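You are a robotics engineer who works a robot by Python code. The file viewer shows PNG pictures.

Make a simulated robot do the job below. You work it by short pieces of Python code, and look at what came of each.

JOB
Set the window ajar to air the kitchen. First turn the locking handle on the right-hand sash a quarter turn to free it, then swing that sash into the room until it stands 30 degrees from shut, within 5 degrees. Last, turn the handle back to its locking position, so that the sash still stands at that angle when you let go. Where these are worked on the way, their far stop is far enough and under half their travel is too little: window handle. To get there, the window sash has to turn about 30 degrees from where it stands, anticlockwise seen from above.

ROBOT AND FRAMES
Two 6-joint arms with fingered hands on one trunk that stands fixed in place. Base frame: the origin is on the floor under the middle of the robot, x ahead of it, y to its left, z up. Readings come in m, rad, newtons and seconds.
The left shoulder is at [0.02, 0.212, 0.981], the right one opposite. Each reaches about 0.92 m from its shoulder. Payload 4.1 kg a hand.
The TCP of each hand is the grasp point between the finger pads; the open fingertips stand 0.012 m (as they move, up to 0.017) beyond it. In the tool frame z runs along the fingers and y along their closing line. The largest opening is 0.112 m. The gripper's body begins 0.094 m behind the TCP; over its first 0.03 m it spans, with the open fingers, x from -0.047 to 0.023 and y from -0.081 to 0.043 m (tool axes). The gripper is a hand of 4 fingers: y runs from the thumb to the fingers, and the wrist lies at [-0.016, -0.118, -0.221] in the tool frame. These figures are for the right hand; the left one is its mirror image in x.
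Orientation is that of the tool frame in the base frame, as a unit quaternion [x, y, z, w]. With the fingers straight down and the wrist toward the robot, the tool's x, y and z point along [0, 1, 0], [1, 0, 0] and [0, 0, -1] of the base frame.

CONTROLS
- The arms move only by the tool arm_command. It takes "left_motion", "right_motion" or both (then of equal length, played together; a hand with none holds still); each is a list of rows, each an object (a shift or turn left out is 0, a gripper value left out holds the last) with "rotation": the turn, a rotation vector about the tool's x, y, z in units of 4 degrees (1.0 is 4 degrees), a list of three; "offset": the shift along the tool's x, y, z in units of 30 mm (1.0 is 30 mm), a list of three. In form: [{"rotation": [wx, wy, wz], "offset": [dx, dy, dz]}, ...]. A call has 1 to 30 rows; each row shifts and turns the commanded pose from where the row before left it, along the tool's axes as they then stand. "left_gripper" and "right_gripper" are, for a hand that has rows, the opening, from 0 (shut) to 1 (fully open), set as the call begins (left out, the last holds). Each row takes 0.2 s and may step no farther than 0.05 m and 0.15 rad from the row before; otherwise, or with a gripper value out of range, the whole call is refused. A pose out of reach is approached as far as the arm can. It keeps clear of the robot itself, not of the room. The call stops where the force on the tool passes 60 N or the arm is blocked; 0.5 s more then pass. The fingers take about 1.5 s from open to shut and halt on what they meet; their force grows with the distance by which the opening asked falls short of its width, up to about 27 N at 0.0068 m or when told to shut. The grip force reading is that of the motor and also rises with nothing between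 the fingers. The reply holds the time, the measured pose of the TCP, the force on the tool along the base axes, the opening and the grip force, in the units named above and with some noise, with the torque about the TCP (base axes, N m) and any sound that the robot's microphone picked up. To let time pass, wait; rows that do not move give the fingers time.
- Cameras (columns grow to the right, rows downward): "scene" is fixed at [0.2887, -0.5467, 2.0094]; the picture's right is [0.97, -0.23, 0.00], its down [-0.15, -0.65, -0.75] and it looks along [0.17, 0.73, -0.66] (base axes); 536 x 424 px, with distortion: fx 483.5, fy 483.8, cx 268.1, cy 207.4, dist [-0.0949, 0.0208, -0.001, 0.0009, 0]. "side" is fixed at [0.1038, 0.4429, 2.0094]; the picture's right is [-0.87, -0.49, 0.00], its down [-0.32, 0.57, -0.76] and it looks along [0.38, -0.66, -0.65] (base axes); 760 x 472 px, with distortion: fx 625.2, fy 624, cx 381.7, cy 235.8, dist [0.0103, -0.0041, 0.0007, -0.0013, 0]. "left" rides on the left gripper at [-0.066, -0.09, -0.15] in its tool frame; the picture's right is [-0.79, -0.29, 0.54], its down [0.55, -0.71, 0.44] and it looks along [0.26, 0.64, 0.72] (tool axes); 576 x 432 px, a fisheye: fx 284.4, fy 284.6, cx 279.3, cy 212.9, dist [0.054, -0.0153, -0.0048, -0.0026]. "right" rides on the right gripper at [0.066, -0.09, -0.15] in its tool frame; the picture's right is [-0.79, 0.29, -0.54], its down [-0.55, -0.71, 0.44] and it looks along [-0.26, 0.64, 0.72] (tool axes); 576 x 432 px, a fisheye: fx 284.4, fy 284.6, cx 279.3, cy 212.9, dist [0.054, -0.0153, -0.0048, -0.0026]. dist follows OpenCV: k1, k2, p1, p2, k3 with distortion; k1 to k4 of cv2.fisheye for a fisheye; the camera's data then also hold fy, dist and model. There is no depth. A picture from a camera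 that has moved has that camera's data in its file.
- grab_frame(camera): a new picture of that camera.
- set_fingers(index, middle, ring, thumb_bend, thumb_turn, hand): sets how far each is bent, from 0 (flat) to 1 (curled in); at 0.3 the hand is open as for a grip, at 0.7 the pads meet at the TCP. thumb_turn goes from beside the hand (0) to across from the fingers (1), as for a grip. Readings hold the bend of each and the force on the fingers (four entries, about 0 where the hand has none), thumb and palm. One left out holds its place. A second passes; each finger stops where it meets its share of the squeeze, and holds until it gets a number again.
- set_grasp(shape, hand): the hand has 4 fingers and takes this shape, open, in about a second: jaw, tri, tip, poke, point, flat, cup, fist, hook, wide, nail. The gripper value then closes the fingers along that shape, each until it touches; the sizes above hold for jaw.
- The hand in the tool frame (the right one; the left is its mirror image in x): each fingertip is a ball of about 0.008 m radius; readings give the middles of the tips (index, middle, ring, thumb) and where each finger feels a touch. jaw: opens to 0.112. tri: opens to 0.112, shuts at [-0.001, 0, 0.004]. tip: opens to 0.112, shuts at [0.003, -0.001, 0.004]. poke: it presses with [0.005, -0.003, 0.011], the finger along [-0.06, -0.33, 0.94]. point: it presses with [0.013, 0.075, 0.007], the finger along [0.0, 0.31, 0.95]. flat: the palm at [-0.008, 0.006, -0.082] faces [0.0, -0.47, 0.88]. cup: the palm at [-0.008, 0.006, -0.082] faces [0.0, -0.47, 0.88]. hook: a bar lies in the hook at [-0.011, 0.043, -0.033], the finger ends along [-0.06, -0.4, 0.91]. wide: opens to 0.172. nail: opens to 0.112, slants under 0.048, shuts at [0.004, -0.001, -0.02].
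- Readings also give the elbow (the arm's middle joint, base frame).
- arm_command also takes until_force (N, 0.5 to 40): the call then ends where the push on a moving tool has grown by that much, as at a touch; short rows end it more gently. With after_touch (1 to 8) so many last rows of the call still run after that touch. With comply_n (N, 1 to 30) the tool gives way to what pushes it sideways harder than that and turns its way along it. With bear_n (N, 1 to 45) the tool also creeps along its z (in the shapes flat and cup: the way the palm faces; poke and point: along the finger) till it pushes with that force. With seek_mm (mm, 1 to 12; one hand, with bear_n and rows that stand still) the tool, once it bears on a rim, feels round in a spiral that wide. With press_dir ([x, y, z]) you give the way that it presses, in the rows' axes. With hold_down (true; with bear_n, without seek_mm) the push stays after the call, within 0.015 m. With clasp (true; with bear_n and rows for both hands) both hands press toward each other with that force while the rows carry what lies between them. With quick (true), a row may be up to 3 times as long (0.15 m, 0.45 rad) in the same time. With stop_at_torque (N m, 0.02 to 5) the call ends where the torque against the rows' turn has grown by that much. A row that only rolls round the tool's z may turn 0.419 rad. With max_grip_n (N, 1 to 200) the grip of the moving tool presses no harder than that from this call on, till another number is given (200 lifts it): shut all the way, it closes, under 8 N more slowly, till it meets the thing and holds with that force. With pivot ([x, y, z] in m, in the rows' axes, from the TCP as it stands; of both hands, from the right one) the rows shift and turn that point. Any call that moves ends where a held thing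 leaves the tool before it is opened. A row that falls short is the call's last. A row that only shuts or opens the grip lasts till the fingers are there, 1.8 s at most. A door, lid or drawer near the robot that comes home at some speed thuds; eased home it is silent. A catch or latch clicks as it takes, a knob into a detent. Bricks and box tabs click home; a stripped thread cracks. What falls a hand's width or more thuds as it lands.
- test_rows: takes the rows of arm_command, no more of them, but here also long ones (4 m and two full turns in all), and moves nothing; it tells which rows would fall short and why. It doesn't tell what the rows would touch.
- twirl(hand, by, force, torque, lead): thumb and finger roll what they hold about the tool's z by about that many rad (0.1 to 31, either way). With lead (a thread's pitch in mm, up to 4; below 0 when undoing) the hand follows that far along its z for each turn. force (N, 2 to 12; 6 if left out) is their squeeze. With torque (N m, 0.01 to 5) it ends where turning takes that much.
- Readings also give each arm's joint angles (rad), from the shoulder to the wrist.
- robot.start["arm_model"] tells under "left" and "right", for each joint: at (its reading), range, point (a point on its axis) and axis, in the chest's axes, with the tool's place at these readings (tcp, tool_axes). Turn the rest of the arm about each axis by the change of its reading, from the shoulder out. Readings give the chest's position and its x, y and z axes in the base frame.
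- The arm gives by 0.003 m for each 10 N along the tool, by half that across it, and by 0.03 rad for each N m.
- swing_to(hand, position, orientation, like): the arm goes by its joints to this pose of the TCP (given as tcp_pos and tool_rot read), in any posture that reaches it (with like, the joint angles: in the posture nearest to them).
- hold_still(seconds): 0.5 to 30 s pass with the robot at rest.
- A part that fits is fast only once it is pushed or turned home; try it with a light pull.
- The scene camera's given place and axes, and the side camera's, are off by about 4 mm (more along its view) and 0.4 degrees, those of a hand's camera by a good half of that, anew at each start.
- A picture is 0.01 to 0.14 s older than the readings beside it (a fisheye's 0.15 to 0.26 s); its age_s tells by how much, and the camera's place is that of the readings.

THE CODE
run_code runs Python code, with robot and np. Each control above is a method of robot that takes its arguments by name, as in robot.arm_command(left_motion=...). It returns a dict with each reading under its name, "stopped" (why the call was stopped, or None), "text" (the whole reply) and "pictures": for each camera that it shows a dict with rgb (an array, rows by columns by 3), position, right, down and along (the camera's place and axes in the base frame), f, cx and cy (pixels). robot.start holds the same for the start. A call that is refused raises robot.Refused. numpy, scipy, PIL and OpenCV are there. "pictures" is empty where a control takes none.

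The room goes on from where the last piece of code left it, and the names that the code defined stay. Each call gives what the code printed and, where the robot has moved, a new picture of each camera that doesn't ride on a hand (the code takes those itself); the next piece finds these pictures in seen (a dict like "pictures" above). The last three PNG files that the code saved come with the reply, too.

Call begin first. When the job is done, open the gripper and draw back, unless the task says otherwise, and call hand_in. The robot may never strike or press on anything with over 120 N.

Request:
begin()

```text
The code runs in /workdir/runs/start0.
t: 0.0
left_tcp_pos: [0.3942, 0.2132, 1.1808]
left_tool_rot: [0.707, 0.707, 0.0, 0.001]
left_force: [-0.9, 0.4, 0.4]
left_ft_torque: [0.03, 0.01, 0.02]
left_grip_width: 0.1114
left_gripper_force: 0.0
left_shape: jaw
left_bend: [0.3, 0.3, 0.3, 0.3, 0.97]
left_finger forces: [0.0, 0.0, 0.0, 0.0, 0.0, 0.0]
left_fingertips: [[-0.0131, 0.0627, 0.0033], [0.0111, 0.0639, 0.004], [0.0341, 0.064, -0.0007], [0.0003, -0.0641, 0.0016]]
left_joint angles: [-0.635, -0.113, 0.0, 1.85, -0.698, 1.115, 0.74]
left_elbow: [0.015, 0.3444, 1.3332]
right_tcp_pos: [0.3937, -0.2117, 1.1829]
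right_tool_rot: [0.707, 0.708, 0.0, 0.0]
right_force: [0.3, 0.6, 0.3]
right_ft_torque: [-0.01, 0.03, -0.01]
right_grip_width: 0.1113
right_gripper_force: 0.0
right_shape: jaw
right_bend: [0.3, 0.3, 0.3, 0.3, 0.97]
right_finger forces: [0.0, 0.0, 0.1, 0.1, 0.0, 0.1]
right_fingertips: [[0.0115, 0.063, 0.004], [-0.0111, 0.0641, 0.0033], [-0.0336, 0.064, -0.0006], [0.0004, -0.0633, 0.0015]]
right_joint angles: [-0.635, -0.113, 0.0, 1.85, -0.698, 1.115, 0.742]
right_elbow: [0.0164, -0.3446, 1.3288]
chest position: [0.0005, -0.0005, 0.9807]
chest axes: [[1.0, 0.0, 0.0], [0.0, 1.0, 0.0], [0.0, 0.0, 1.0]]
at 0 s; pictures: scene, side
```

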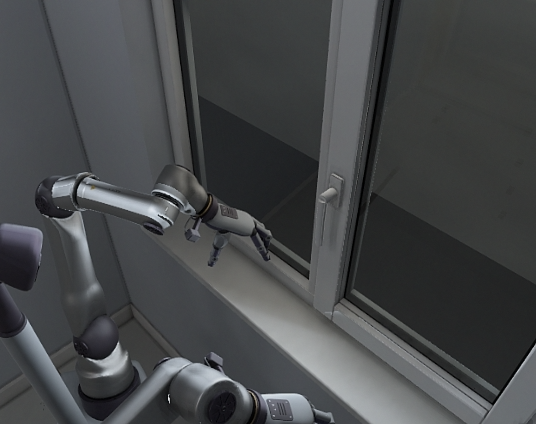

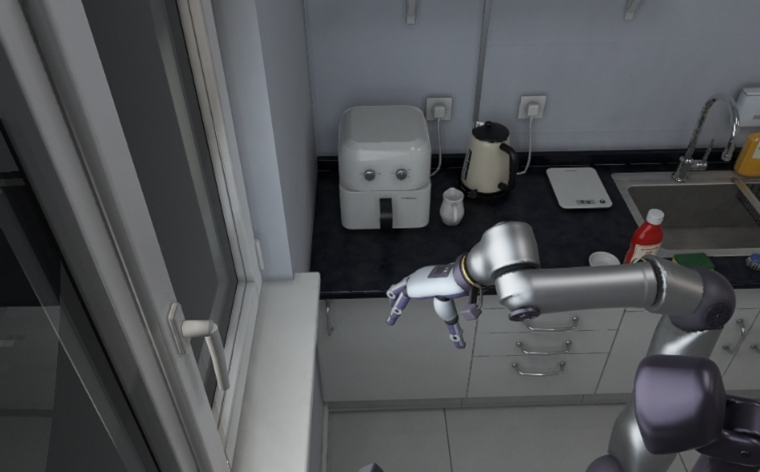

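```python
import numpy as np, cv2
from PIL import Image
s=robot.start
for k,v in s.items():
    if k=='pictures':
        for c,p in v.items():
            print(c,{kk:vv for kk,vv in p.items() if kk!='rgb'})
    elif k!='text': print(k,v)
def save(rgb,name,box=None,scale=1,gamma=1.0):
    a=np.asarray(rgb)
    if box: a=a[box[1]:box[3],box[0]:box[2]]
    if gamma!=1: a=(255*(a/255.)**gamma).astype(np.uint8)
    if scale!=1: a=cv2.resize(a,None,fx=scale,fy=scale,interpolation=cv2.INTER_CUBIC)
    Image.fromarray(a).save(name)
save(s['pictures']['scene']['rgb'],'a.png',scale=2.2,gamma=.7)
save(s['pictures']['side']['rgb'],'b.png',scale=1.8,gamma=.7)
```

```text
stopped None
t 0.0
left_tcp_pos [0.3942, 0.2132, 1.1808]
left_tool_rot [0.707, 0.707, 0.0, 0.001]
left_force [-0.9, 0.4, 0.4]
left_ft_torque [0.03, 0.01, 0.02]
left_grip_width 0.1114
left_gripper_force 0.0
left_shape jaw
left_bend [0.3, 0.3, 0.3, 0.3, 0.97]
left_finger forces [0.0, 0.0, 0.0, 0.0, 0.0, 0.0]
left_fingertips [[-0.0131, 0.0627, 0.0033], [0.0111, 0.0639, 0.004], [0.0341, 0.064, -0.0007], [0.0003, -0.0641, 0.0016]]
left_joint angles [-0.635, -0.113, 0.0, 1.85, -0.698, 1.115, 0.74]
left_elbow [0.015, 0.3444, 1.3332]
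right_tcp_pos [0.3937, -0.2117, 1.1829]
right_tool_rot [0.707, 0.708, 0.0, 0.0]
right_force [0.3, 0.6, 0.3]
right_ft_torque [-0.01, 0.03, -0.01]
right_grip_width 0.1113
right_gripper_force 0.0
right_shape jaw
right_bend [0.3, 0.3, 0.3, 0.3, 0.97]
right_finger forces [0.0, 0.0, 0.1, 0.1, 0.0, 0.1]
right_fingertips [[0.0115, 0.063, 0.004], [-0.0111, 0.0641, 0.0033], [-0.0336, 0.064, -0.0006], [0.0004, -0.0633, 0.0015]]
right_joint angles [-0.635, -0.113, 0.0, 1.85, -0.698, 1.115, 0.742]
right_elbow [0.0164, -0.3446, 1.3288]
chest position [0.0005, -0.0005, 0.9807]
chest axes [[1.0, 0.0, 0.0], [0.0, 1.0, 0.0], [0.0, 0.0, 1.0]]
scene {'position': array([ 0.2887, -0.5467,  2.0094]), 'right': array([ 0.9729, -0.2311,  0.    ]), 'down': array([-0.1532, -0.645 , -0.7487]), 'along': array([ 0.173 ,  0.7284, -0.6629]), 'f': 483.5, 'cx': 268.1, 'cy': 207.4, 'fy': 483.8, 'dist': array([-0.0949,  0.0208, -0.001 ,  0.0009,  0.    ]), 'model': 'radial', 'age_s': 0.028}
right {'position': array([ 0.3048, -0.1448,  1.3327]), 'right': array([ 0.286 , -0.7933,  0.5374]), 'down': array([-0.7101, -0.5521, -0.4371]), 'along': array([ 0.6434, -0.2567, -0.7212]), 'f': 284.4, 'cx': 279.3, 'cy': 212.9, 'fy': 284.6, 'dist': array([ 0.054 , -0.0153, -0.0048, -0.0026]), 'model': 'fisheye', 'age_s': 0.166}
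left {'position': array([0.3048, 0.146 , 1.3336]), 'right': array([-0.287 , -0.7922, -0.5386]), 'down': array([-0.7105,  0.5532, -0.435 ]), 'along': array([ 0.6425,  0.2579, -0.7216]), 'f': 284.4, 'cx': 279.3, 'cy': 212.9, 'fy': 284.6, 'dist': array([ 0.054 , -0.0153, -0.0048, -0.0026]), 'model': 'fisheye', 'age_s': 0.17}
side {'position': array([0.1038, 0.4429, 2.0094]), 'right': array([-0.8693, -0.4944,  0.    ]), 'down': array([-0.3216,  0.5656, -0.7594]), 'along': array([ 0.3754, -0.6601, -0.6506]), 'f': 625.2, 'cx': 381.7, 'cy': 235.8, 'fy': 624.0, 'dist': array([ 0.0103, -0.0041,  0.0007, -0.0013,  0.    ]), 'model': 'radial', 'age_s': 0.04}
arm_model {'left': {'at': [-0.63547, -0.11414, 0.0, 1.84953, -0.69848, 1.11474, 0.74072], 'range': [[-2.25147, 2.25147], [-1.46608, 2.05949], [0.0, 0.0], [0.03491, 2.56563], [-2.86234, 2.86234], [-2.00713, 2.00713], [-3.00197, 3.00197]], 'point': [[0.02, 0.1566, -0.1514], [0.02, 0.2119, 0.0], [0.0098, 0.2571, 0.1016], [0.0149, 0.3436, 0.35], [0.0911, 0.2981, 0.3891], [0.2764, 0.2285, 0.4234], [0.3185, 0.2285, 0.3675]], 'axis': [[0.0, 0.3429, 0.9394], [0.5936, 0.756, -0.276], [0.0, 0.0, 0.0], [0.5936, 0.756, -0.276], [-0.7939, 0.6063, -0.0469], [0.5394, 0.7377, 0.4061], [-0.6017, 0.0003, 0.7988]], 'slides': [False, False, False, False, False, False, False], 'tcp': [0.3946, 0.212, 0.2021], 'tool_axes': [[0.0005, 1.0, 0.0], [1.0, -0.0005, -0.0002], [-0.0002, 0.0, -1.0]]}, 'right': {'at': [-0.636, -0.11397, 0.0, 1.84935, -0.69866, 1.11474, 0.74124], 'range': [[-2.25147, 2.25147], [-1.46608, 2.05949], [0.0, 0.0], [0.03491, 2.56563], [-2.86234, 2.86234], [-2.00713, 2.00713], [-3.00197, 3.00197]], 'point': [[0.02, -0.1566, -0.1514], [0.02, -0.2119, 0.0], [0.0098, -0.2571, 0.1016], [0.015, -0.3436, 0.35], [0.0911, -0.2981, 0.3891], [0.2764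, -0.2284, 0.4235], [0.3185, -0.2284, 0.3676]], 'axis': [[0.0, 0.3429, -0.9394], [-0.5941, 0.7557, 0.2758], [0.0, 0.0, 0.0], [-0.5941, 0.7557, 0.2758], [0.7936, 0.6067, 0.0471], [-0.5396, 0.7374, -0.4063], [0.602, 0.0006, -0.7985]], 'slides': [False, False, False, False, False, False, False], 'tcp': [0.3946, -0.2118, 0.2022], 'tool_axes': [[-0.0007, 1.0, 0.0002], [1.0, 0.0007, 0.0002], [0.0002, 0.0002, -1.0]]}}
at 0 s; pictures: a.png, b.png
```

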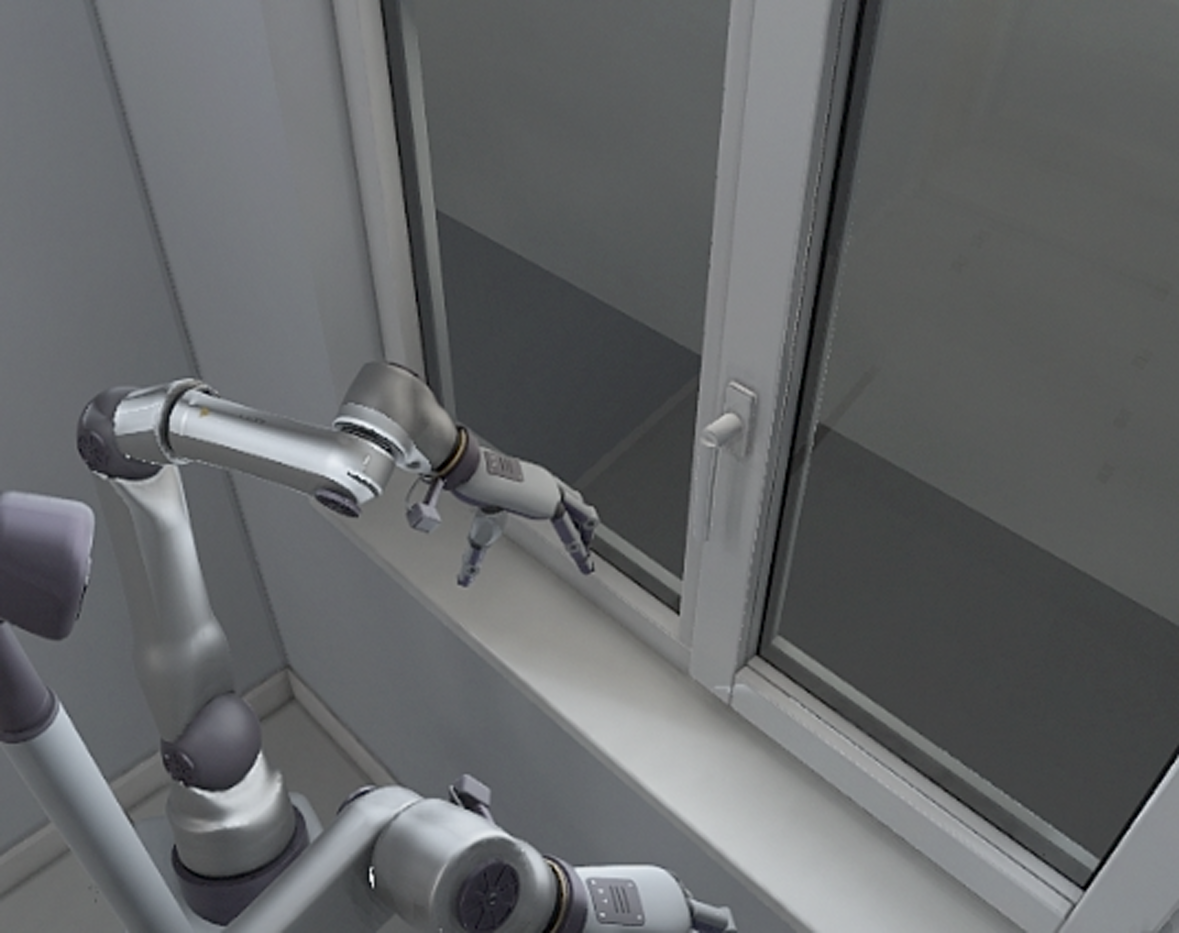

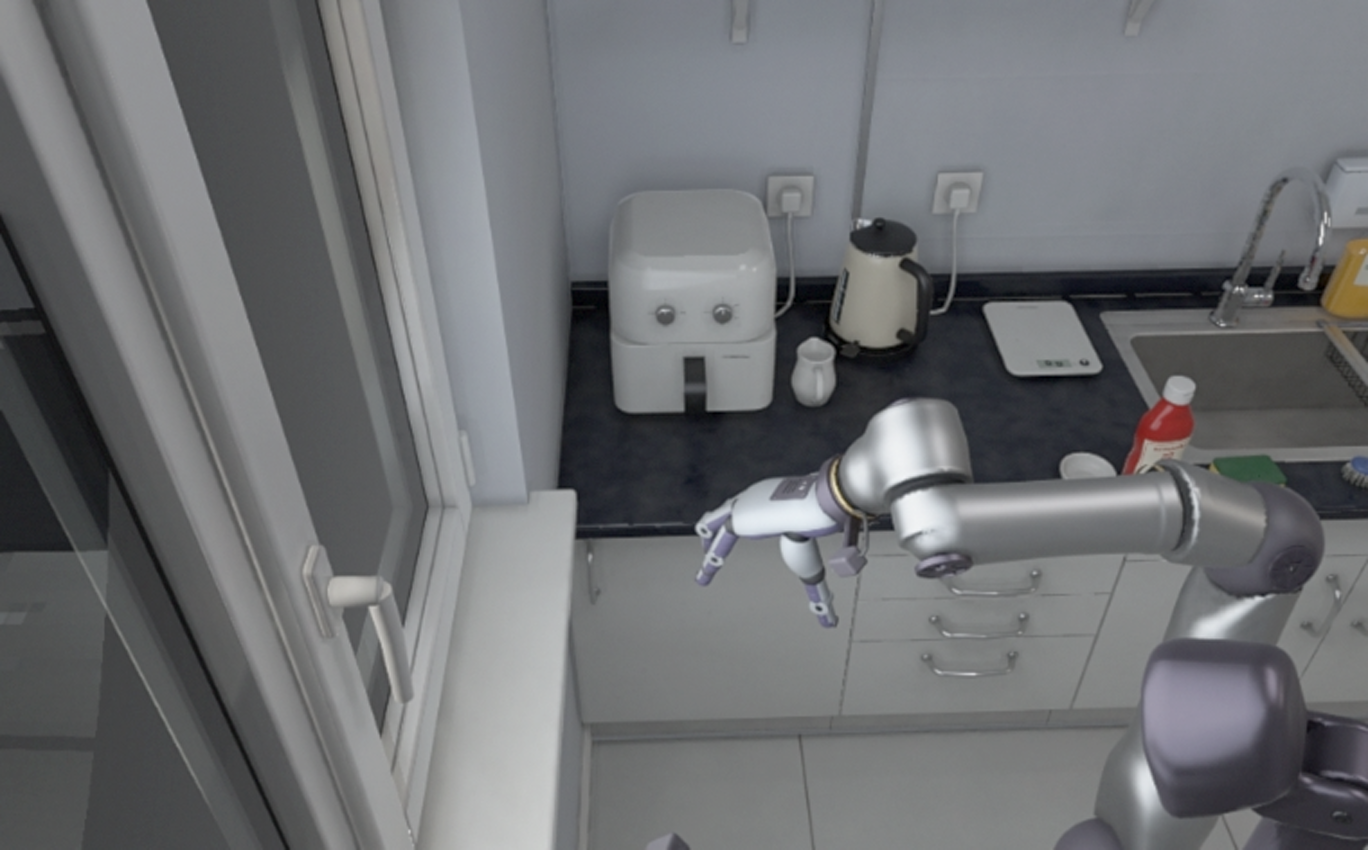

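```python
from scipy.spatial.transform import Rotation as Ro
from scipy.optimize import least_squares
np.set_printoptions(precision=4,suppress=True)
def K_(p): return np.array([[p['f'],0,p['cx']],[0,p['fy'],p['cy']],[0,0,1.]])
def Rc(p):
    M=np.array([p['right'],p['down'],p['along']]); u,_,vt=np.linalg.svd(M); return u@vt
def ray(p,uv):
    uv=np.array(uv,float).reshape(1,1,2)
    if p['model']=='fisheye': n=cv2.fisheye.undistortPoints(uv,K_(p),np.array(p['dist'],float))
    else: n=cv2.undistortPointsIter(uv,K_(p),np.array(p['dist'],float),None,None,(3,100,1e-9))
    d=Rc(p).T@np.array([n[0,0,0],n[0,0,1],1.]); return np.array(p['position']),d/np.linalg.norm(d)
def proj(p,X):
    X=np.atleast_2d(np.array(X,float)); Xc=(X-p['position'])@Rc(p).T
    if p['model']=='fisheye':
        r=np.hypot(Xc[:,0],Xc[:,1]); th=np.arctan2(r,Xc[:,2]); k=p['dist']
        td=th*(1+k[0]*th**2+k[1]*th**4+k[2]*th**6+k[3]*th**8)
        return np.c_[p['cx']+p['f']*td*Xc[:,0]/r,p['cy']+p['fy']*td*Xc[:,1]/r]
    uv,_=cv2.projectPoints(Xc,np.zeros(3),np.zeros(3),K_(p),np.array(p['dist'],float)); return uv.reshape(-1,2)
def tri(*obs):
    A=np.zeros((3,3));b=np.zeros(3);rs=[ray(p,uv) for p,uv in obs]
    for o,d in rs:
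        M=np.eye(3)-np.outer(d,d);A+=M;b+=M@o
    X=np.linalg.solve(A,b)
    return X,[round(float(np.linalg.norm(np.cross(X-o,d))),4) for o,d in rs]
def zoom(p,name,box,scale,gamma=.8,pts=None,step=10):
    a=np.asarray(p['rgb'])[box[1]:box[3],box[0]:box[2]]
    a=(255*(a/255.)**gamma).astype(np.uint8)
    a=cv2.resize(a,None,fx=scale,fy=scale,interpolation=cv2.INTER_CUBIC).copy()
    f=lambda u,v:(int(round((u-box[0]+.5)*scale-.5)),int(round((v-box[1]+.5)*scale-.5)))
    for u in range((box[0]//step+1)*step,box[2],step):
        x=f(u,0)[0];cv2.line(a,(x,0),(x,8),(255,255,0),1);cv2.putText(a,str(u),(x-12,20),0,.35,(255,255,0),1)
    for v in range((box[1]//step+1)*step,box[3],step):
        y=f(0,v)[1];cv2.line(a,(0,y),(8,y),(255,255,0),1);cv2.putText(a,str(v),(10,y+4),0,.35,(255,255,0),1)
    if pts is not None:
        for u,v in proj(p,pts): cv2.circle(a,f(u,v),2,(255,0,0),-1)
    if name: Image.fromarray(a).save(name)
    return a
P0=s['pictures']
zoom(P0['scene'],'a.png',(295,160,375,260),9)
zoom(P0['side'],'b.png',(150,290,250,400),8)
Image.fromarray(np.hstack([P0['left']['rgb'],P0['right']['rgb']])).save('c.png')
```

```text
at 0 s; pictures: a.png, b.png, c.png
```

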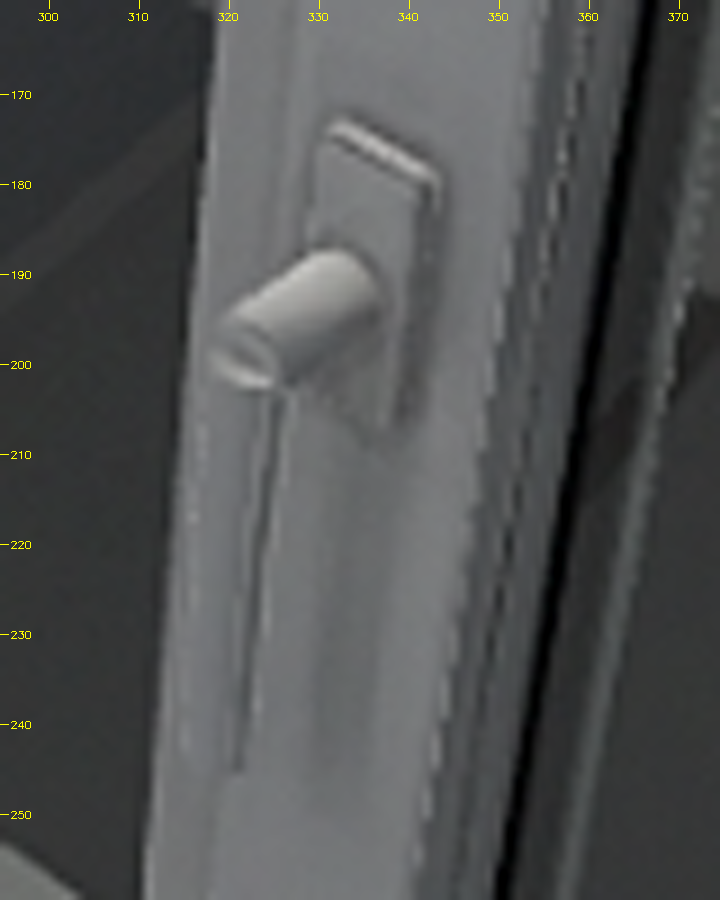

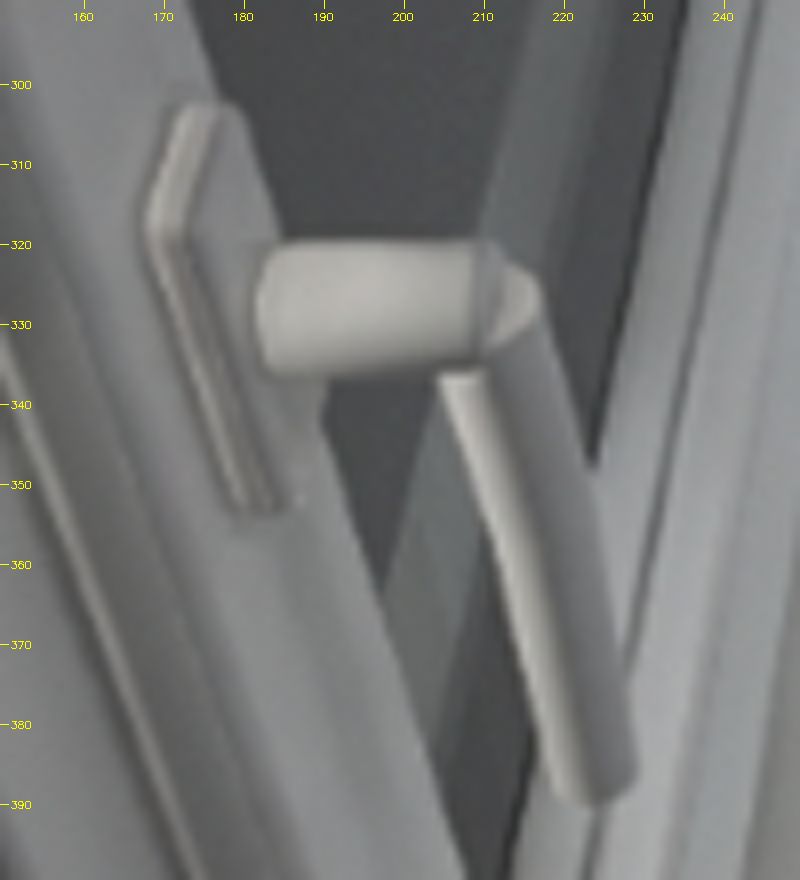

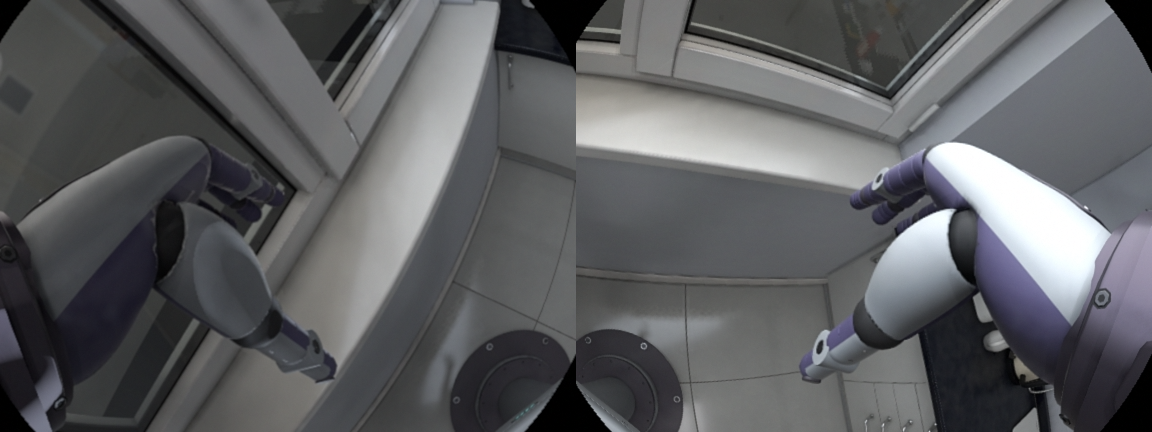

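```python
sc,sd,L0,R0=P0['scene'],P0['side'],P0['left'],P0['right']
print('neck end',tri((sc,(322,198.5)),(sd,(210.5,327))))
print('neck base',tri((sc,(332.5,191.5)),(sd,(184,328))))
print('tip',tri((sc,(317.5,244)),(sd,(224,386))))
print('plate top left',tri((sc,(330.5,174)),(sd,(172,319))))
print('plate top right',tri((sc,(341.5,180.5)),(sd,(177.5,303))))
zoom(R0,'a.png',(0,0,400,200),3.2,step=20)
zoom(sc,'b.png',(280,260,536,424),5,step=20)
zoom(sd,'c.png',(180,180,340,472),4,step=20)
```

```text
neck end (array([0.5444, 0.1001, 1.4203]), [0.0022, 0.0022])
neck base (array([0.5718, 0.1169, 1.4191]), [0.0015, 0.0015])
tip (array([0.546 , 0.1013, 1.298 ]), [0.0007, 0.0007])
plate top left (array([0.5694, 0.1308, 1.4509]), [0.0018, 0.0018])
plate top right (array([0.583 , 0.1078, 1.4504]), [0.0021, 0.0021])
at 0 s; pictures: a.png, b.png, c.png
```

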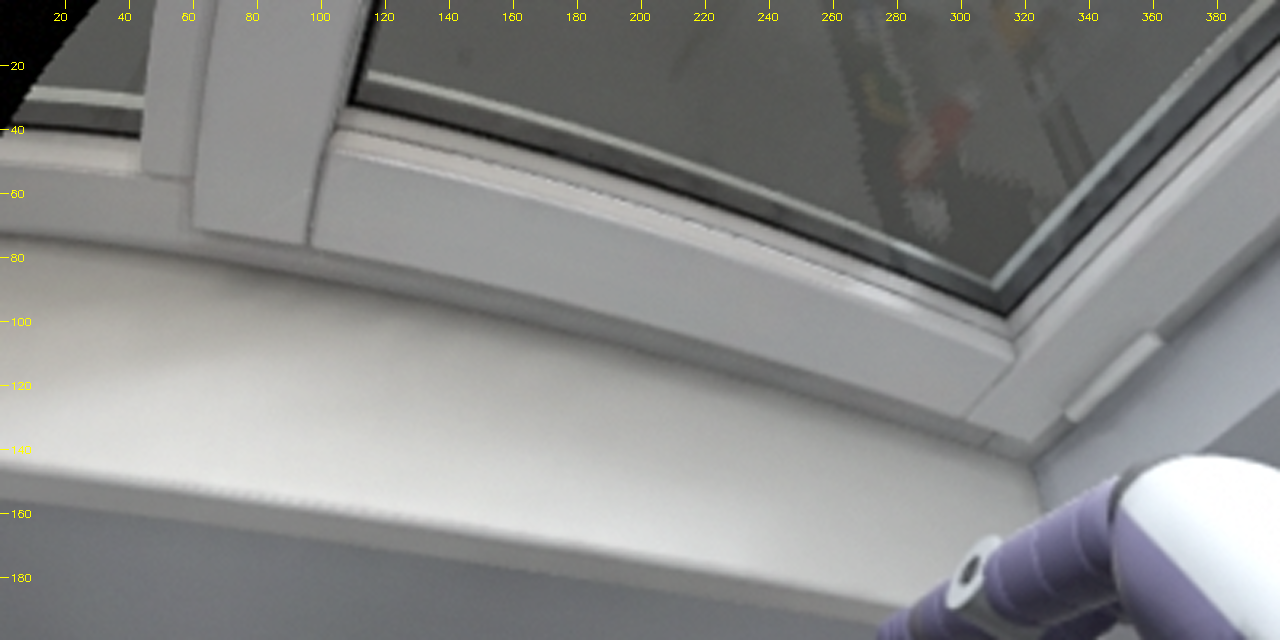

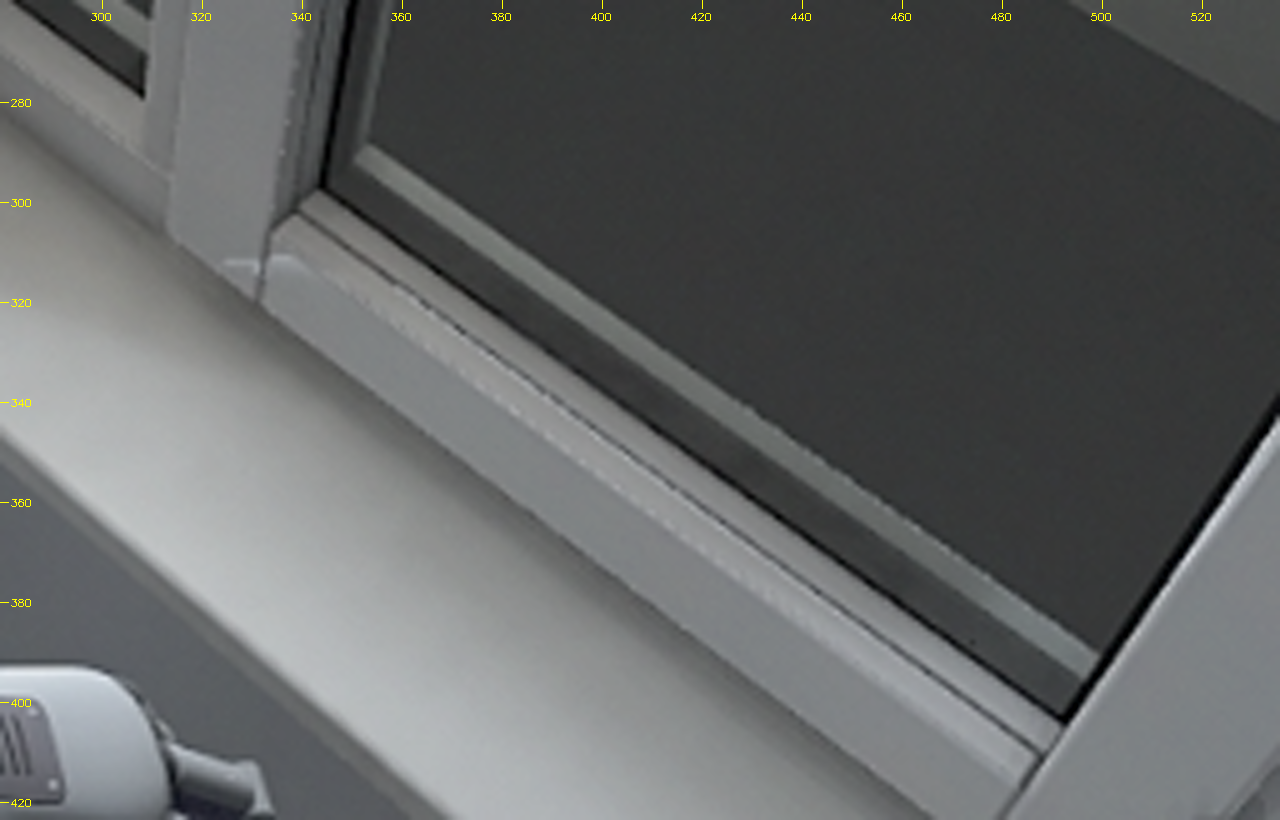

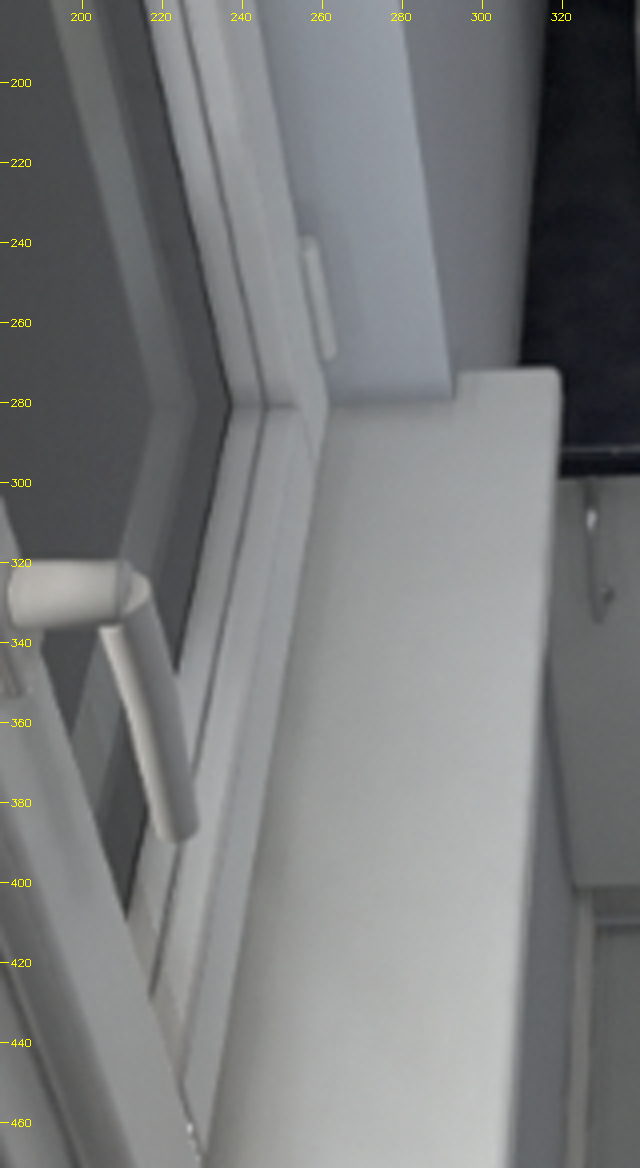

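```python
gl,e=tri((sc,(344,297.3)),(R0,(108.5,32)));print('glass BL',gl,e)
gr,e=tri((sc,(493,403.8)),(R0,(314,98)),(sd,(237.5,281)));print('glass BR',gr,e)
print('glass BR',tri((sc,(493,403.8)),(R0,(314,98))))
print('yaw',np.degrees(np.arctan2(gr[0]-gl[0],-(gr[1]-gl[1]))))
print('sash BL',tri((sc,(313,306.5)),(R0,(60,70.5))))
print('sash joint',tri((sc,(331.5,320)),(R0,(96,76))))
print('hinge top',tri((sd,(257,239)),(R0,(360,105))))
print('hinge bot',tri((sd,(261.5,268.5)),(R0,(335,130))))
print('sill corner',tri((sd,(261.5,281)),(R0,(322.5,144.5))))
def atz(p,uv,z):
    o,d=ray(p,uv);return o+d*(z-o[2])/d[2]
for z in [0.95]:
    a=atz(sd,(319,273),z);b=atz(sd,(307,470),z);print(a,b,np.degrees(np.arctan2(a[0]-b[0],-(a[1]-b[1]))))
    a=atz(sc,(280,345),z);b=atz(sc,(370,423),z);print(a,b,np.degrees(np.arctan2(b[0]-a[0],-(b[1]-a[1]))))
```

```text
glass BL [0.6343 0.1204 1.077 ] [0.003, 0.003]
glass BR [ 0.8323 -0.2173  1.0828] [0.0038, 0.006, 0.0047]
glass BR (array([ 0.8408, -0.2147,  1.0765]), [0.0027, 0.0027])
yaw 30.37771935814538
sash BL (array([0.5705, 0.1549, 1.0154]), [0.0029, 0.0029])
sash joint (array([0.6035, 0.1045, 1.0149]), [0.0024, 0.0024])
hinge top (array([ 0.8244, -0.289 ,  1.1424]), [0.0063, 0.0063])
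hinge bot (array([ 0.8226, -0.2884,  1.063 ]), [0.0024, 0.0024])
sill corner (array([ 0.8389, -0.2981,  1.007 ]), [0.0032, 0.0032])
[ 0.7788 -0.4353  0.95  ] [0.51   0.0015 0.95  ] 31.607466301636116
[0.4735 0.1023 0.95  ] [ 0.6185 -0.1417  0.95  ] 30.71971156600906
at 0 s; pictures: none, as the robot has not moved
```

```python
AM=s['arm_model'];CH=np.array([0,0,0.981])
def fk(h,q,pts=False):
    m=AM[h];R=np.eye(3);t=np.zeros(3);P=[]
    for i in range(7):
        p=np.array(m['point'][i]);P.append(R@p+t+CH)
        a=np.array(m['axis'][i])
        if np.linalg.norm(a)<.5: continue
        Ri=Ro.from_rotvec(a/np.linalg.norm(a)*(q[i]-m['at'][i])).as_matrix()
        t=R@(p-Ri@p)+t;R=R@Ri
    T=np.array(m['tool_axes']).T
    x=R@np.array(m['tcp'])+t+CH
    return (x,R@T,np.array(P)) if pts else (x,R@T)
idx=[0,1,3,4,5,6]
def ik(h,x,R,q0):
    rg=np.array(AM[h]['range'])[idx]
    def full(v):
        q=np.zeros(7);q[idx]=v;return q
    def f(v):
        xx,RR=fk(h,full(v));return np.r_[xx-x,.3*Ro.from_matrix(RR@R.T).as_rotvec()]
    r=least_squares(f,np.clip(np.array(q0)[idx],rg[:,0]+1e-4,rg[:,1]-1e-4),bounds=(rg[:,0],rg[:,1]))
    return full(r.x),np.linalg.norm(r.fun)
def ikall(h,x,R,n=30):
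    rg=np.array(AM[h]['range']);out=[];rs=np.random.RandomState(0)
    for i in range(n):
        q,e=ik(h,x,R,rs.uniform(rg[:,0],rg[:,1]))
        if e<1e-4 and not any(np.abs(q-o).max()<.02 for o in out): out.append(q)
    return out
UP=np.array([0,0,1.])
yaw0=np.radians(31);HG=np.array([.823,-.289,0]);AX=np.array([.543,.100,1.420])
def Rz(a): return Ro.from_rotvec([0,0,a]).as_matrix()
def pose(sash,hand,rad=.075,depth=0.0,flip=False,Rl=np.eye(3)):
    n=np.array([np.cos(yaw0),np.sin(yaw0),0]);r=np.cross(n,UP)
    R=np.array([UP,r,n]).T if not flip else np.array([-UP,-r,n]).T
    R=R@Rl
    x=AX-rad*UP+depth*n
    H=Ro.from_rotvec(-n*np.radians(hand)).as_matrix()
    x=AX+H@(x-AX);R=H@R
    S=Rz(np.radians(sash))
    return HG+S@(x-HG),S@R
print(pose(0,90))
path=[(0,a) for a in range(0,91,15)]+[(a,90) for a in range(10,31,10)]+[(30,a) for a in range(75,-1,-15)]
for h in ['right','left']:
  for flip in [False,True]:
    x,R=pose(0,0,flip=flip)
    for q in ikall(h,x,R,20):
        print(h,flip,q,'elbow',fk(h,q,True)[2][3]);es=[];qs=[]
        for a,b in path:
            q,e=ik(h,*pose(a,b,flip=flip),q);es.append(e);qs.append(q)
        qs=np.array(qs);print('   err',np.round(max(es),4),'min',qs.min(0).round(2),'max',qs.max(0).round(2))
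```

```text
(array([0.5816, 0.0357, 1.42  ]), array([[-0.515 ,  0.    ,  0.8572],
       [ 0.8572, -0.    ,  0.515 ],
       [ 0.    ,  1.    , -0.    ]]))
right False [-0.9918  0.5133  0.      1.264   1.4255 -1.1099 -0.0988] elbow [ 0.1373 -0.1484  1.3304]
   err 0.0089 min [-0.99 -0.35  0.    1.26 -1.04 -1.27 -0.97] max [-0.09  0.51  0.    2.25  2.22 -0.06  0.96]
right False [-0.9257  0.4724  0.      1.7358 -1.9477  1.1636 -2.7635] elbow [ 0.1413 -0.1685  1.3321]
   err 0.2515 min [-0.93 -0.38  0.    1.74 -2.86  0.12 -3.  ] max [-0.38  0.47  0.    2.24 -1.95  1.21 -2.17]
right True [-0.5102  0.3292  0.      1.6346 -1.5805 -0.6151 -0.363 ] elbow [ 0.155  -0.2577  1.3268]
   err 0.1037 min [-0.51  0.08  0.    0.79 -2.86 -1.72 -0.89] max [ 0.05  0.5   0.    1.7  -1.58 -0.62  0.1 ]
right True [-0.5871  0.3735  0.      1.172   0.9923  0.6664 -2.7884] elbow [ 0.1612 -0.2379  1.3263]
   err 0.1276 min [-0.95 -0.09  0.    0.15 -0.44  0.67 -3.  ] max [-0.08  0.7   0.    1.39  1.24  2.01 -2.68]
left False [-0.6394  0.1091  0.      1.9395 -2.1837  0.6806  0.4088] elbow [0.0815 0.2944 1.3406]
   err 0.0181 min [-1.29  0.11  0.    0.35 -2.65  0.68  0.17] max [-0.6   1.3   0.    1.95 -1.64  1.91  1.94]
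left False [-0.7448  0.146   0.      1.504   1.5255 -0.6468  2.8772] elbow [0.0862 0.279  1.3429]
   err 0.2566 min [-1.32  0.15  0.    0.03  0.84 -1.71  2.83] max [-0.66  1.21  0.    1.5   2.11 -0.57  3.  ]
left True [-0.8641  0.8287  0.      0.7018  1.1961 -1.989  -0.3327] elbow [0.214  0.0754 1.2701]
   err 0.2025 min [-1.17  0.83  0.    0.03  0.57 -2.01 -0.98] max [-0.86  1.29  0.    0.7   1.92 -1.71  1.  ]
at 0 s; pictures: none, as the robot has not moved
```

```python
path=[(0,a) for a in range(0,91,10)]+[(a,90) for a in range(5,31,5)]+[(30,a) for a in range(80,-1,-10)]
def jac(h,q):
    x,R=fk(h,q);J=[]
    for i in idx:
        d=np.array(q,float);d[i]+=1e-5;x2,R2=fk(h,d);J.append(np.r_[x2-x,.3*Ro.from_matrix(R2@R.T).as_rotvec()]/1e-5)
    return np.array(J).T
def runpath(Rl,rad=.075,verbose=False,q=np.array([-0.9918,0.5133,0,1.264,1.4255,-1.1099,-0.0988])):
    es=[];qs=[];sv=[]
    for a,b in path:
        q,e=ik('right',*pose(a,b,rad=rad,Rl=Rl),q);es.append(e);qs.append(q);sv.append(np.linalg.svd(jac('right',q))[1][-1])
        if verbose: print(a,b,q.round(2),round(e,4),round(sv[-1],3),fk('right',q,True)[2][5].round(2))
    qs=np.array(qs);return max(es),min(sv),np.abs(np.diff(qs,axis=0)).max()
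runpath(np.eye(3),verbose=True)
for al in [-20,-10,0,10,20,30]:
    for be in [-20,-10,0,10,20]:
        print(al,be,np.round(runpath(Ro.from_euler('XY',[al,be],degrees=True).as_matrix()),3))
```

```text
0 0 [-0.99  0.51  0.    1.26  1.43 -1.11 -0.1 ] 0.0 0.096 [0.29 0.09 1.33]
0 10 [-0.97  0.49  0.    1.35  1.27 -1.1  -0.1 ] 0.0 0.097 [0.3  0.07 1.31]
0 20 [-0.95  0.47  0.    1.44  1.11 -1.09 -0.11] 0.0 0.098 [0.31 0.05 1.29]
0 30 [-0.91  0.46  0.    1.51  0.94 -1.07 -0.13] 0.0 0.099 [0.32 0.03 1.28]
0 40 [-0.88  0.44  0.    1.56  0.78 -1.06 -0.15] 0.0 0.1 [0.34 0.01 1.27]
0 50 [-0.84  0.42  0.    1.61  0.62 -1.04 -0.18] 0.0 0.1 [ 0.35 -0.01  1.27]
0 60 [-0.79  0.4   0.    1.64  0.46 -1.   -0.21] 0.0 0.1 [ 0.36 -0.03  1.27]
0 70 [-0.75  0.38  0.    1.65  0.29 -0.96 -0.24] 0.0 0.1 [ 0.38 -0.05  1.28]
0 80 [-0.71  0.37  0.    1.65  0.12 -0.91 -0.27] 0.0 0.099 [ 0.39 -0.07  1.29]
0 90 [-0.67  0.35  0.    1.63 -0.05 -0.85 -0.28] 0.0 0.097 [ 0.4  -0.09  1.3 ]
5 90 [-0.62  0.26  0.    1.75 -0.19 -0.87 -0.12] 0.0 0.096 [ 0.38 -0.13  1.3 ]
10 90 [-0.56  0.18  0.    1.86 -0.36 -0.91  0.06] 0.0 0.094 [ 0.37 -0.17  1.3 ]
15 90 [-0.47  0.11  0.    1.93 -0.53 -0.96  0.25] 0.0 0.094 [ 0.36 -0.21  1.3 ]
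20 90 [-0.36  0.06  0.    1.97 -0.72 -1.03  0.45] 0.0 0.097 [ 0.36 -0.25  1.3 ]
25 90 [-0.23  0.03  0.    1.99 -0.89 -1.14  0.64] 0.0 0.103 [ 0.36 -0.29  1.3 ]
30 90 [-0.09  0.02  0.    1.96 -1.04 -1.27  0.81] 0.0 0.112 [ 0.36 -0.33  1.3 ]
30 80 [-0.13 -0.02  0.    2.06 -0.93 -1.19  0.86] 0.0 0.105 [ 0.34 -0.32  1.29]
30 70 [-0.19 -0.07  0.    2.14 -0.8  -1.1   0.91] 0.0 0.095 [ 0.32 -0.31  1.28]
30 60 [-0.26 -0.12  0.    2.2  -0.66 -0.98  0.95] 0.0 0.082 [ 0.3  -0.3   1.27]
30 50 [-0.35 -0.17  0.    2.24 -0.5  -0.84  0.96] 0.0 0.068 [ 0.27 -0.28  1.27]
30 40 [-0.45 -0.23  0.    2.25 -0.28 -0.68  0.93] 0.0 0.053 [ 0.25 -0.27  1.27]
30 30 [-0.57 -0.27  0.    2.22  0.03 -0.5   0.8 ] 0.0 0.039 [ 0.23 -0.26  1.28]
30 20 [-0.65 -0.31  0.    2.11  0.52 -0.32  0.47] 0.0 0.028 [ 0.21 -0.25  1.29]
30 10 [-0.57 -0.33  0.    1.98  1.29 -0.14 -0.17] 0.0 0.015 [ 0.19 -0.24  1.31]
30 0 [-0.43 -0.35  0.    2.01  2.22 -0.06 -0.97] 0.0089 0.0 [ 0.17 -0.22  1.32]
-20 -20 [0.    0.039 0.296]
-20 -10 [0.    0.069 0.309]
-20 0 [0.    0.077 0.313]
-20 10 [0.    0.081 0.305]
-20 20 [0.    0.089 0.29 ]
-10 -20 [0.    0.05  0.394]
-10 -10 [0.    0.045 0.425]
-10 0 [0.    0.049 0.416]
-10 10 [0.    0.059 0.38 ]
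-10 20 [0.    0.07  0.345]
0 -20 [0.005 0.    1.041]
0 -10 [0.013 0.    1.056]
0 0 [0.009 0.    0.934]
0 10 [0.    0.032 0.551]
0 20 [0.   0.05 0.4 ]
10 -20 [0.015 0.    1.735]
10 -10 [0.008 0.    1.043]
10 0 [0.014 0.    0.559]
10 10 [0.    0.019 0.519]
10 20 [0.    0.04  0.345]
20 -20 [0.023 0.018 0.799]
20 -10 [0.    0.016 0.749]
20 0 [0.    0.007 0.651]
20 10 [0.    0.035 0.367]
20 20 [0.    0.05  0.283]
30 -20 [0.051 0.001 2.107]
30 -10 [0.06  0.002 2.119]
30 0 [0.07  0.    2.122]
30 10 [0.    0.    0.439]
30 20 [0.    0.032 0.409]
at 0 s; pictures: none, as the robot has not moved
```

```python
n0=np.array([np.cos(yaw0),np.sin(yaw0),0]);r0=np.cross(n0,UP)
W0=np.array([.5705,.1549,0])
def wc(x): 
    x=np.array(x);return np.array([(x-W0)@r0,(x-W0)@n0,x[...,2]]).T
print('room corner',atz(sc,(130,303),0.08),wc(atz(sc,(130,303),0.08)))
print('sill edge',wc(atz(sc,(280,345),1.0)),wc(atz(sd,(319,273),1.0)),'reveal',wc(atz(sd,(293,279),1.0)))
print('handle',wc(AX),'hinge',wc(HG))
last=dict(s)
def cur(h,rd=None):
    rd=rd or last
    return np.array(rd[h+'_tcp_pos']),Ro.from_quat(rd[h+'_tool_rot']).as_matrix()
def rows_from(x,R,poses):
    out=[]
    for x2,R2 in poses:
        out.append({'rotation':(Ro.from_matrix(R.T@R2).as_rotvec()/np.radians(4)).tolist(),'offset':(R.T@(x2-x)/.03).tolist()})
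        x,R=x2,R2
    return out
def interp(x,R,x2,R2,ds=.02,da=.07):
    w=Ro.from_matrix(R.T@R2).as_rotvec();N=max(1,int(np.ceil(max(np.linalg.norm(x2-x)/ds,np.linalg.norm(w)/da))))
    return [(x+(x2-x)*i/N,R@Ro.from_rotvec(w*i/N).as_matrix()) for i in range(1,N+1)]
def show(r,h='right'):
    print('t',r['t'],'stopped',r['stopped'])
    for k in ['tcp_pos','tool_rot','force','ft_torque','grip_width','gripper_force','finger forces','joint angles']:
        print('  ',k,r.get(h+'_'+k))
    for l in r['text'].split('\n'):
        if not l.startswith(('left_','right_','chest','t:')): print('  >',l)
xl,Rl_=cur('left')
q=np.array(s['left_joint angles'])
xt=np.array([.13,.45,1.16]);Rt=Rz(np.radians(50))@Rl_
ps=interp(xl,Rl_,xt,Rt)
for x,R in ps[::3]+[ps[-1]]:
    q,e=ik('left',x,R,q);P=fk('left',q,True)[2]
    print(q.round(2),round(e,4),'elbow',P[3],'wrist',P[5],'finger wall',wc(x+R[:,1]*.081)[1].round(3))
print(robot.test_rows(left_motion=rows_from(xl,Rl_,ps))['text'])
```

```text
room corner [-0.0416  1.0346  0.08  ] [-1.0693 -0.0716  0.08  ]
sill edge [ 0.0169 -0.1335  1.    ] [ 0.5613 -0.1314  1.    ] reveal [ 0.5429 -0.0729  1.    ]
handle [ 0.0329 -0.0518  1.42  ] hinge [ 0.5105 -0.0122  0.    ]
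[-0.64 -0.17  0.    1.9  -0.72  1.13  0.8 ] 0.0 elbow [-0.0004  0.354   1.3263] wrist [0.2603 0.2373 1.4007] finger wall -0.056
[-0.67 -0.3   0.    2.01 -0.78  1.24  0.94] 0.0 elbow [-0.0386  0.381   1.3094] wrist [0.2159 0.2594 1.3973] finger wall -0.068
[-0.71 -0.43  0.    2.08 -0.82  1.38  1.06] 0.0 elbow [-0.0715  0.4069  1.2868] wrist [0.1741 0.2816 1.3938] finger wall -0.082
[-0.77 -0.55  0.    2.13 -0.86  1.55  1.16] 0.0 elbow [-0.0971  0.433   1.259 ] wrist [0.1347 0.3043 1.3903] finger wall -0.098
[-0.86 -0.66  0.    2.16 -0.89  1.76  1.27] 0.0 elbow [-0.1106  0.4629  1.2256] wrist [0.0977 0.3279 1.3869] finger wall -0.116
[-0.99 -0.77  0.    2.16 -0.93  2.01  1.37] 0.0042 elbow [-0.1085  0.4944  1.1897] wrist [0.0672 0.3553 1.3833] finger wall -0.135
[-0.86 -0.82  0.    2.15 -0.96  2.01  1.31] 0.0106 elbow [-0.1403  0.4843  1.1809] wrist [0.0508 0.378  1.381 ] finger wall -0.149
left hand would fall short: row 16, 17 (row 16: joint 5 at its end (1 is at the shoulder); short by 0.017 m and 0.035 rad; no clear posture reaches the last pose from here; it does with the tool turned by [-0.192, 0.175, 0.0] rad about the base axes)
left fingertips at the last pose, as now bent (base frame): [[0.18, 0.489, 1.159], [0.163, 0.505, 1.159], [0.145, 0.52, 1.163], [0.089, 0.4, 1.161]]
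at 0 s; pictures: scene, side
```

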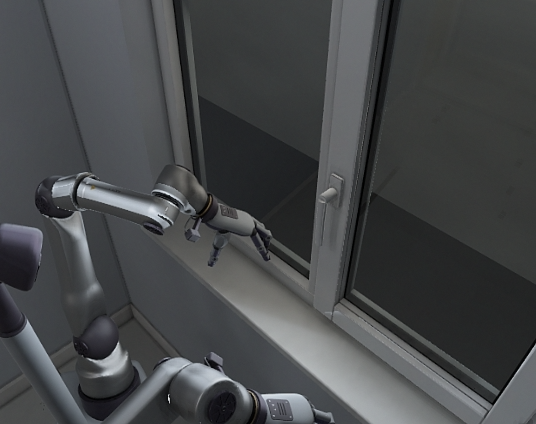

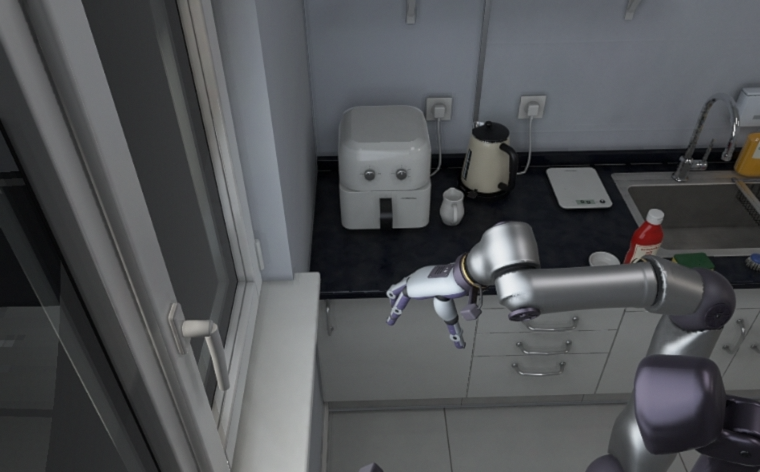

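```python
CMD={'left':cur('left'),'right':cur('right')}
def go(h,poses,grip=None,verbose=True,**kw):
    global last
    x,R=CMD[h]
    for i in range(0,len(poses),30):
        ch=poses[i:i+30]
        a={h+'_motion':rows_from(x,R,ch)}
        if grip is not None: a[h+'_gripper']=grip
        r=robot.arm_command(**a,**kw);last=r
        x,R=ch[-1];CMD[h]=(x,R)
        if r['stopped']:
            CMD[h]=cur(h,r);break
    if verbose:
        show(r,h);xm,Rm=cur(h,r)
        print('   dev mm',(xm-x)*1000,'deg',np.degrees(Ro.from_matrix(Rm@R.T).as_rotvec()))
    return r
xt=np.array([.11,.54,1.18]);Rt=Rz(np.radians(60))@Rl_
xm=np.array([.29,.29,1.18]);Rm=Rz(np.radians(20))@Rl_
ps=interp(xl,Rl_,xm,Rm)+interp(xm,Rm,xt,Rt)
q=np.array(s['left_joint angles']);em=0
for x,R in ps[::3]+[ps[-1]]:
    q,e=ik('left',x,R,q);P=fk('left',q,True)[2];em=max(em,e)
    print(q.round(2),round(e,4),'elbow',P[3],'wrist',P[5],'finger wall',wc(x+R[:,1]*.081).round(3))
tx=robot.test_rows(left_motion=rows_from(xl,Rl_,ps))['text'];print(tx)
if em<1e-3 and 'fall short' not in tx: r=go('left',ps)
```

```text
[-0.65 -0.16  0.    1.9  -0.73  1.14  0.8 ] 0.0 elbow [0.0005 0.3536 1.3265] wrist [0.2601 0.235  1.4018] finger wall [-0.12  -0.057  1.181]
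[-0.71 -0.29  0.    2.   -0.79  1.27  0.97] 0.0 elbow [-0.0337  0.3808  1.3103] wrist [0.2151 0.25   1.4014] finger wall [-0.182 -0.073  1.18 ]
[-0.79 -0.4   0.    2.07 -0.83  1.44  1.12] 0.0 elbow [-0.0595  0.4094  1.2885] wrist [0.1728 0.2652 1.4011] finger wall [-0.245 -0.091  1.18 ]
[-0.78 -0.51  0.    2.09 -0.86  1.56  1.16] 0.0 elbow [-0.086   0.4277  1.2675] wrist [0.1433 0.297  1.4011] finger wall [-0.313 -0.095  1.18 ]
[-0.74 -0.6   0.    2.09 -0.89  1.66  1.17] 0.0 elbow [-0.1132  0.4376  1.2478] wrist [0.1158 0.3295 1.4011] finger wall [-0.381 -0.1    1.18 ]
[-0.6  -0.67  0.    2.07 -0.92  1.68  1.12] 0.0 elbow [-0.1476  0.4276  1.2365] wrist [0.09   0.3629 1.4011] finger wall [-0.449 -0.106  1.18 ]
[-0.22 -0.7   0.    2.03 -0.89  1.5   0.93] 0.0 elbow [-0.1882  0.3604  1.2539] wrist [0.066  0.3974 1.4011] finger wall [-0.517 -0.113  1.18 ]
[ 0.41 -0.66  0.    1.93 -0.66  1.16  0.57] 0.0 elbow [-0.1631  0.2461  1.3053] wrist [0.0434 0.4334 1.4011] finger wall [-0.584 -0.122  1.18 ]
[ 0.6  -0.63  0.    1.89 -0.55  1.08  0.44] 0.0 elbow [-0.1368  0.222   1.3204] wrist [0.0362 0.4457 1.4011] finger wall [-0.607 -0.126  1.18 ]
every row is in reach
left fingertips at the last pose, as now bent (base frame): [[0.152, 0.587, 1.178], [0.133, 0.6, 1.178], [0.113, 0.611, 1.182], [0.078, 0.483, 1.18]]
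t 5.1 stopped None
   tcp_pos [0.1104, 0.5403, 1.1835]
   tool_rot [0.262, 0.965, 0.0, 0.001]
   force [-0.8, 0.7, 0.3]
   ft_torque [0.0, 0.0, -0.02]
   grip_width 0.1117
   gripper_force 0.0
   finger forces [0.1, 0.0, 0.1, 0.0, 0.0, 0.1]
   joint angles [0.585, -0.627, 0.0, 1.869, -0.552, 1.1, 0.438]
  > left joints allow a turn about the tool's z of: [0.0, -1.571]
   dev mm [0.4 0.3 3.5] deg [-0.059   0.0001 -0.3796]
at 5 s; pictures: scene, side
```

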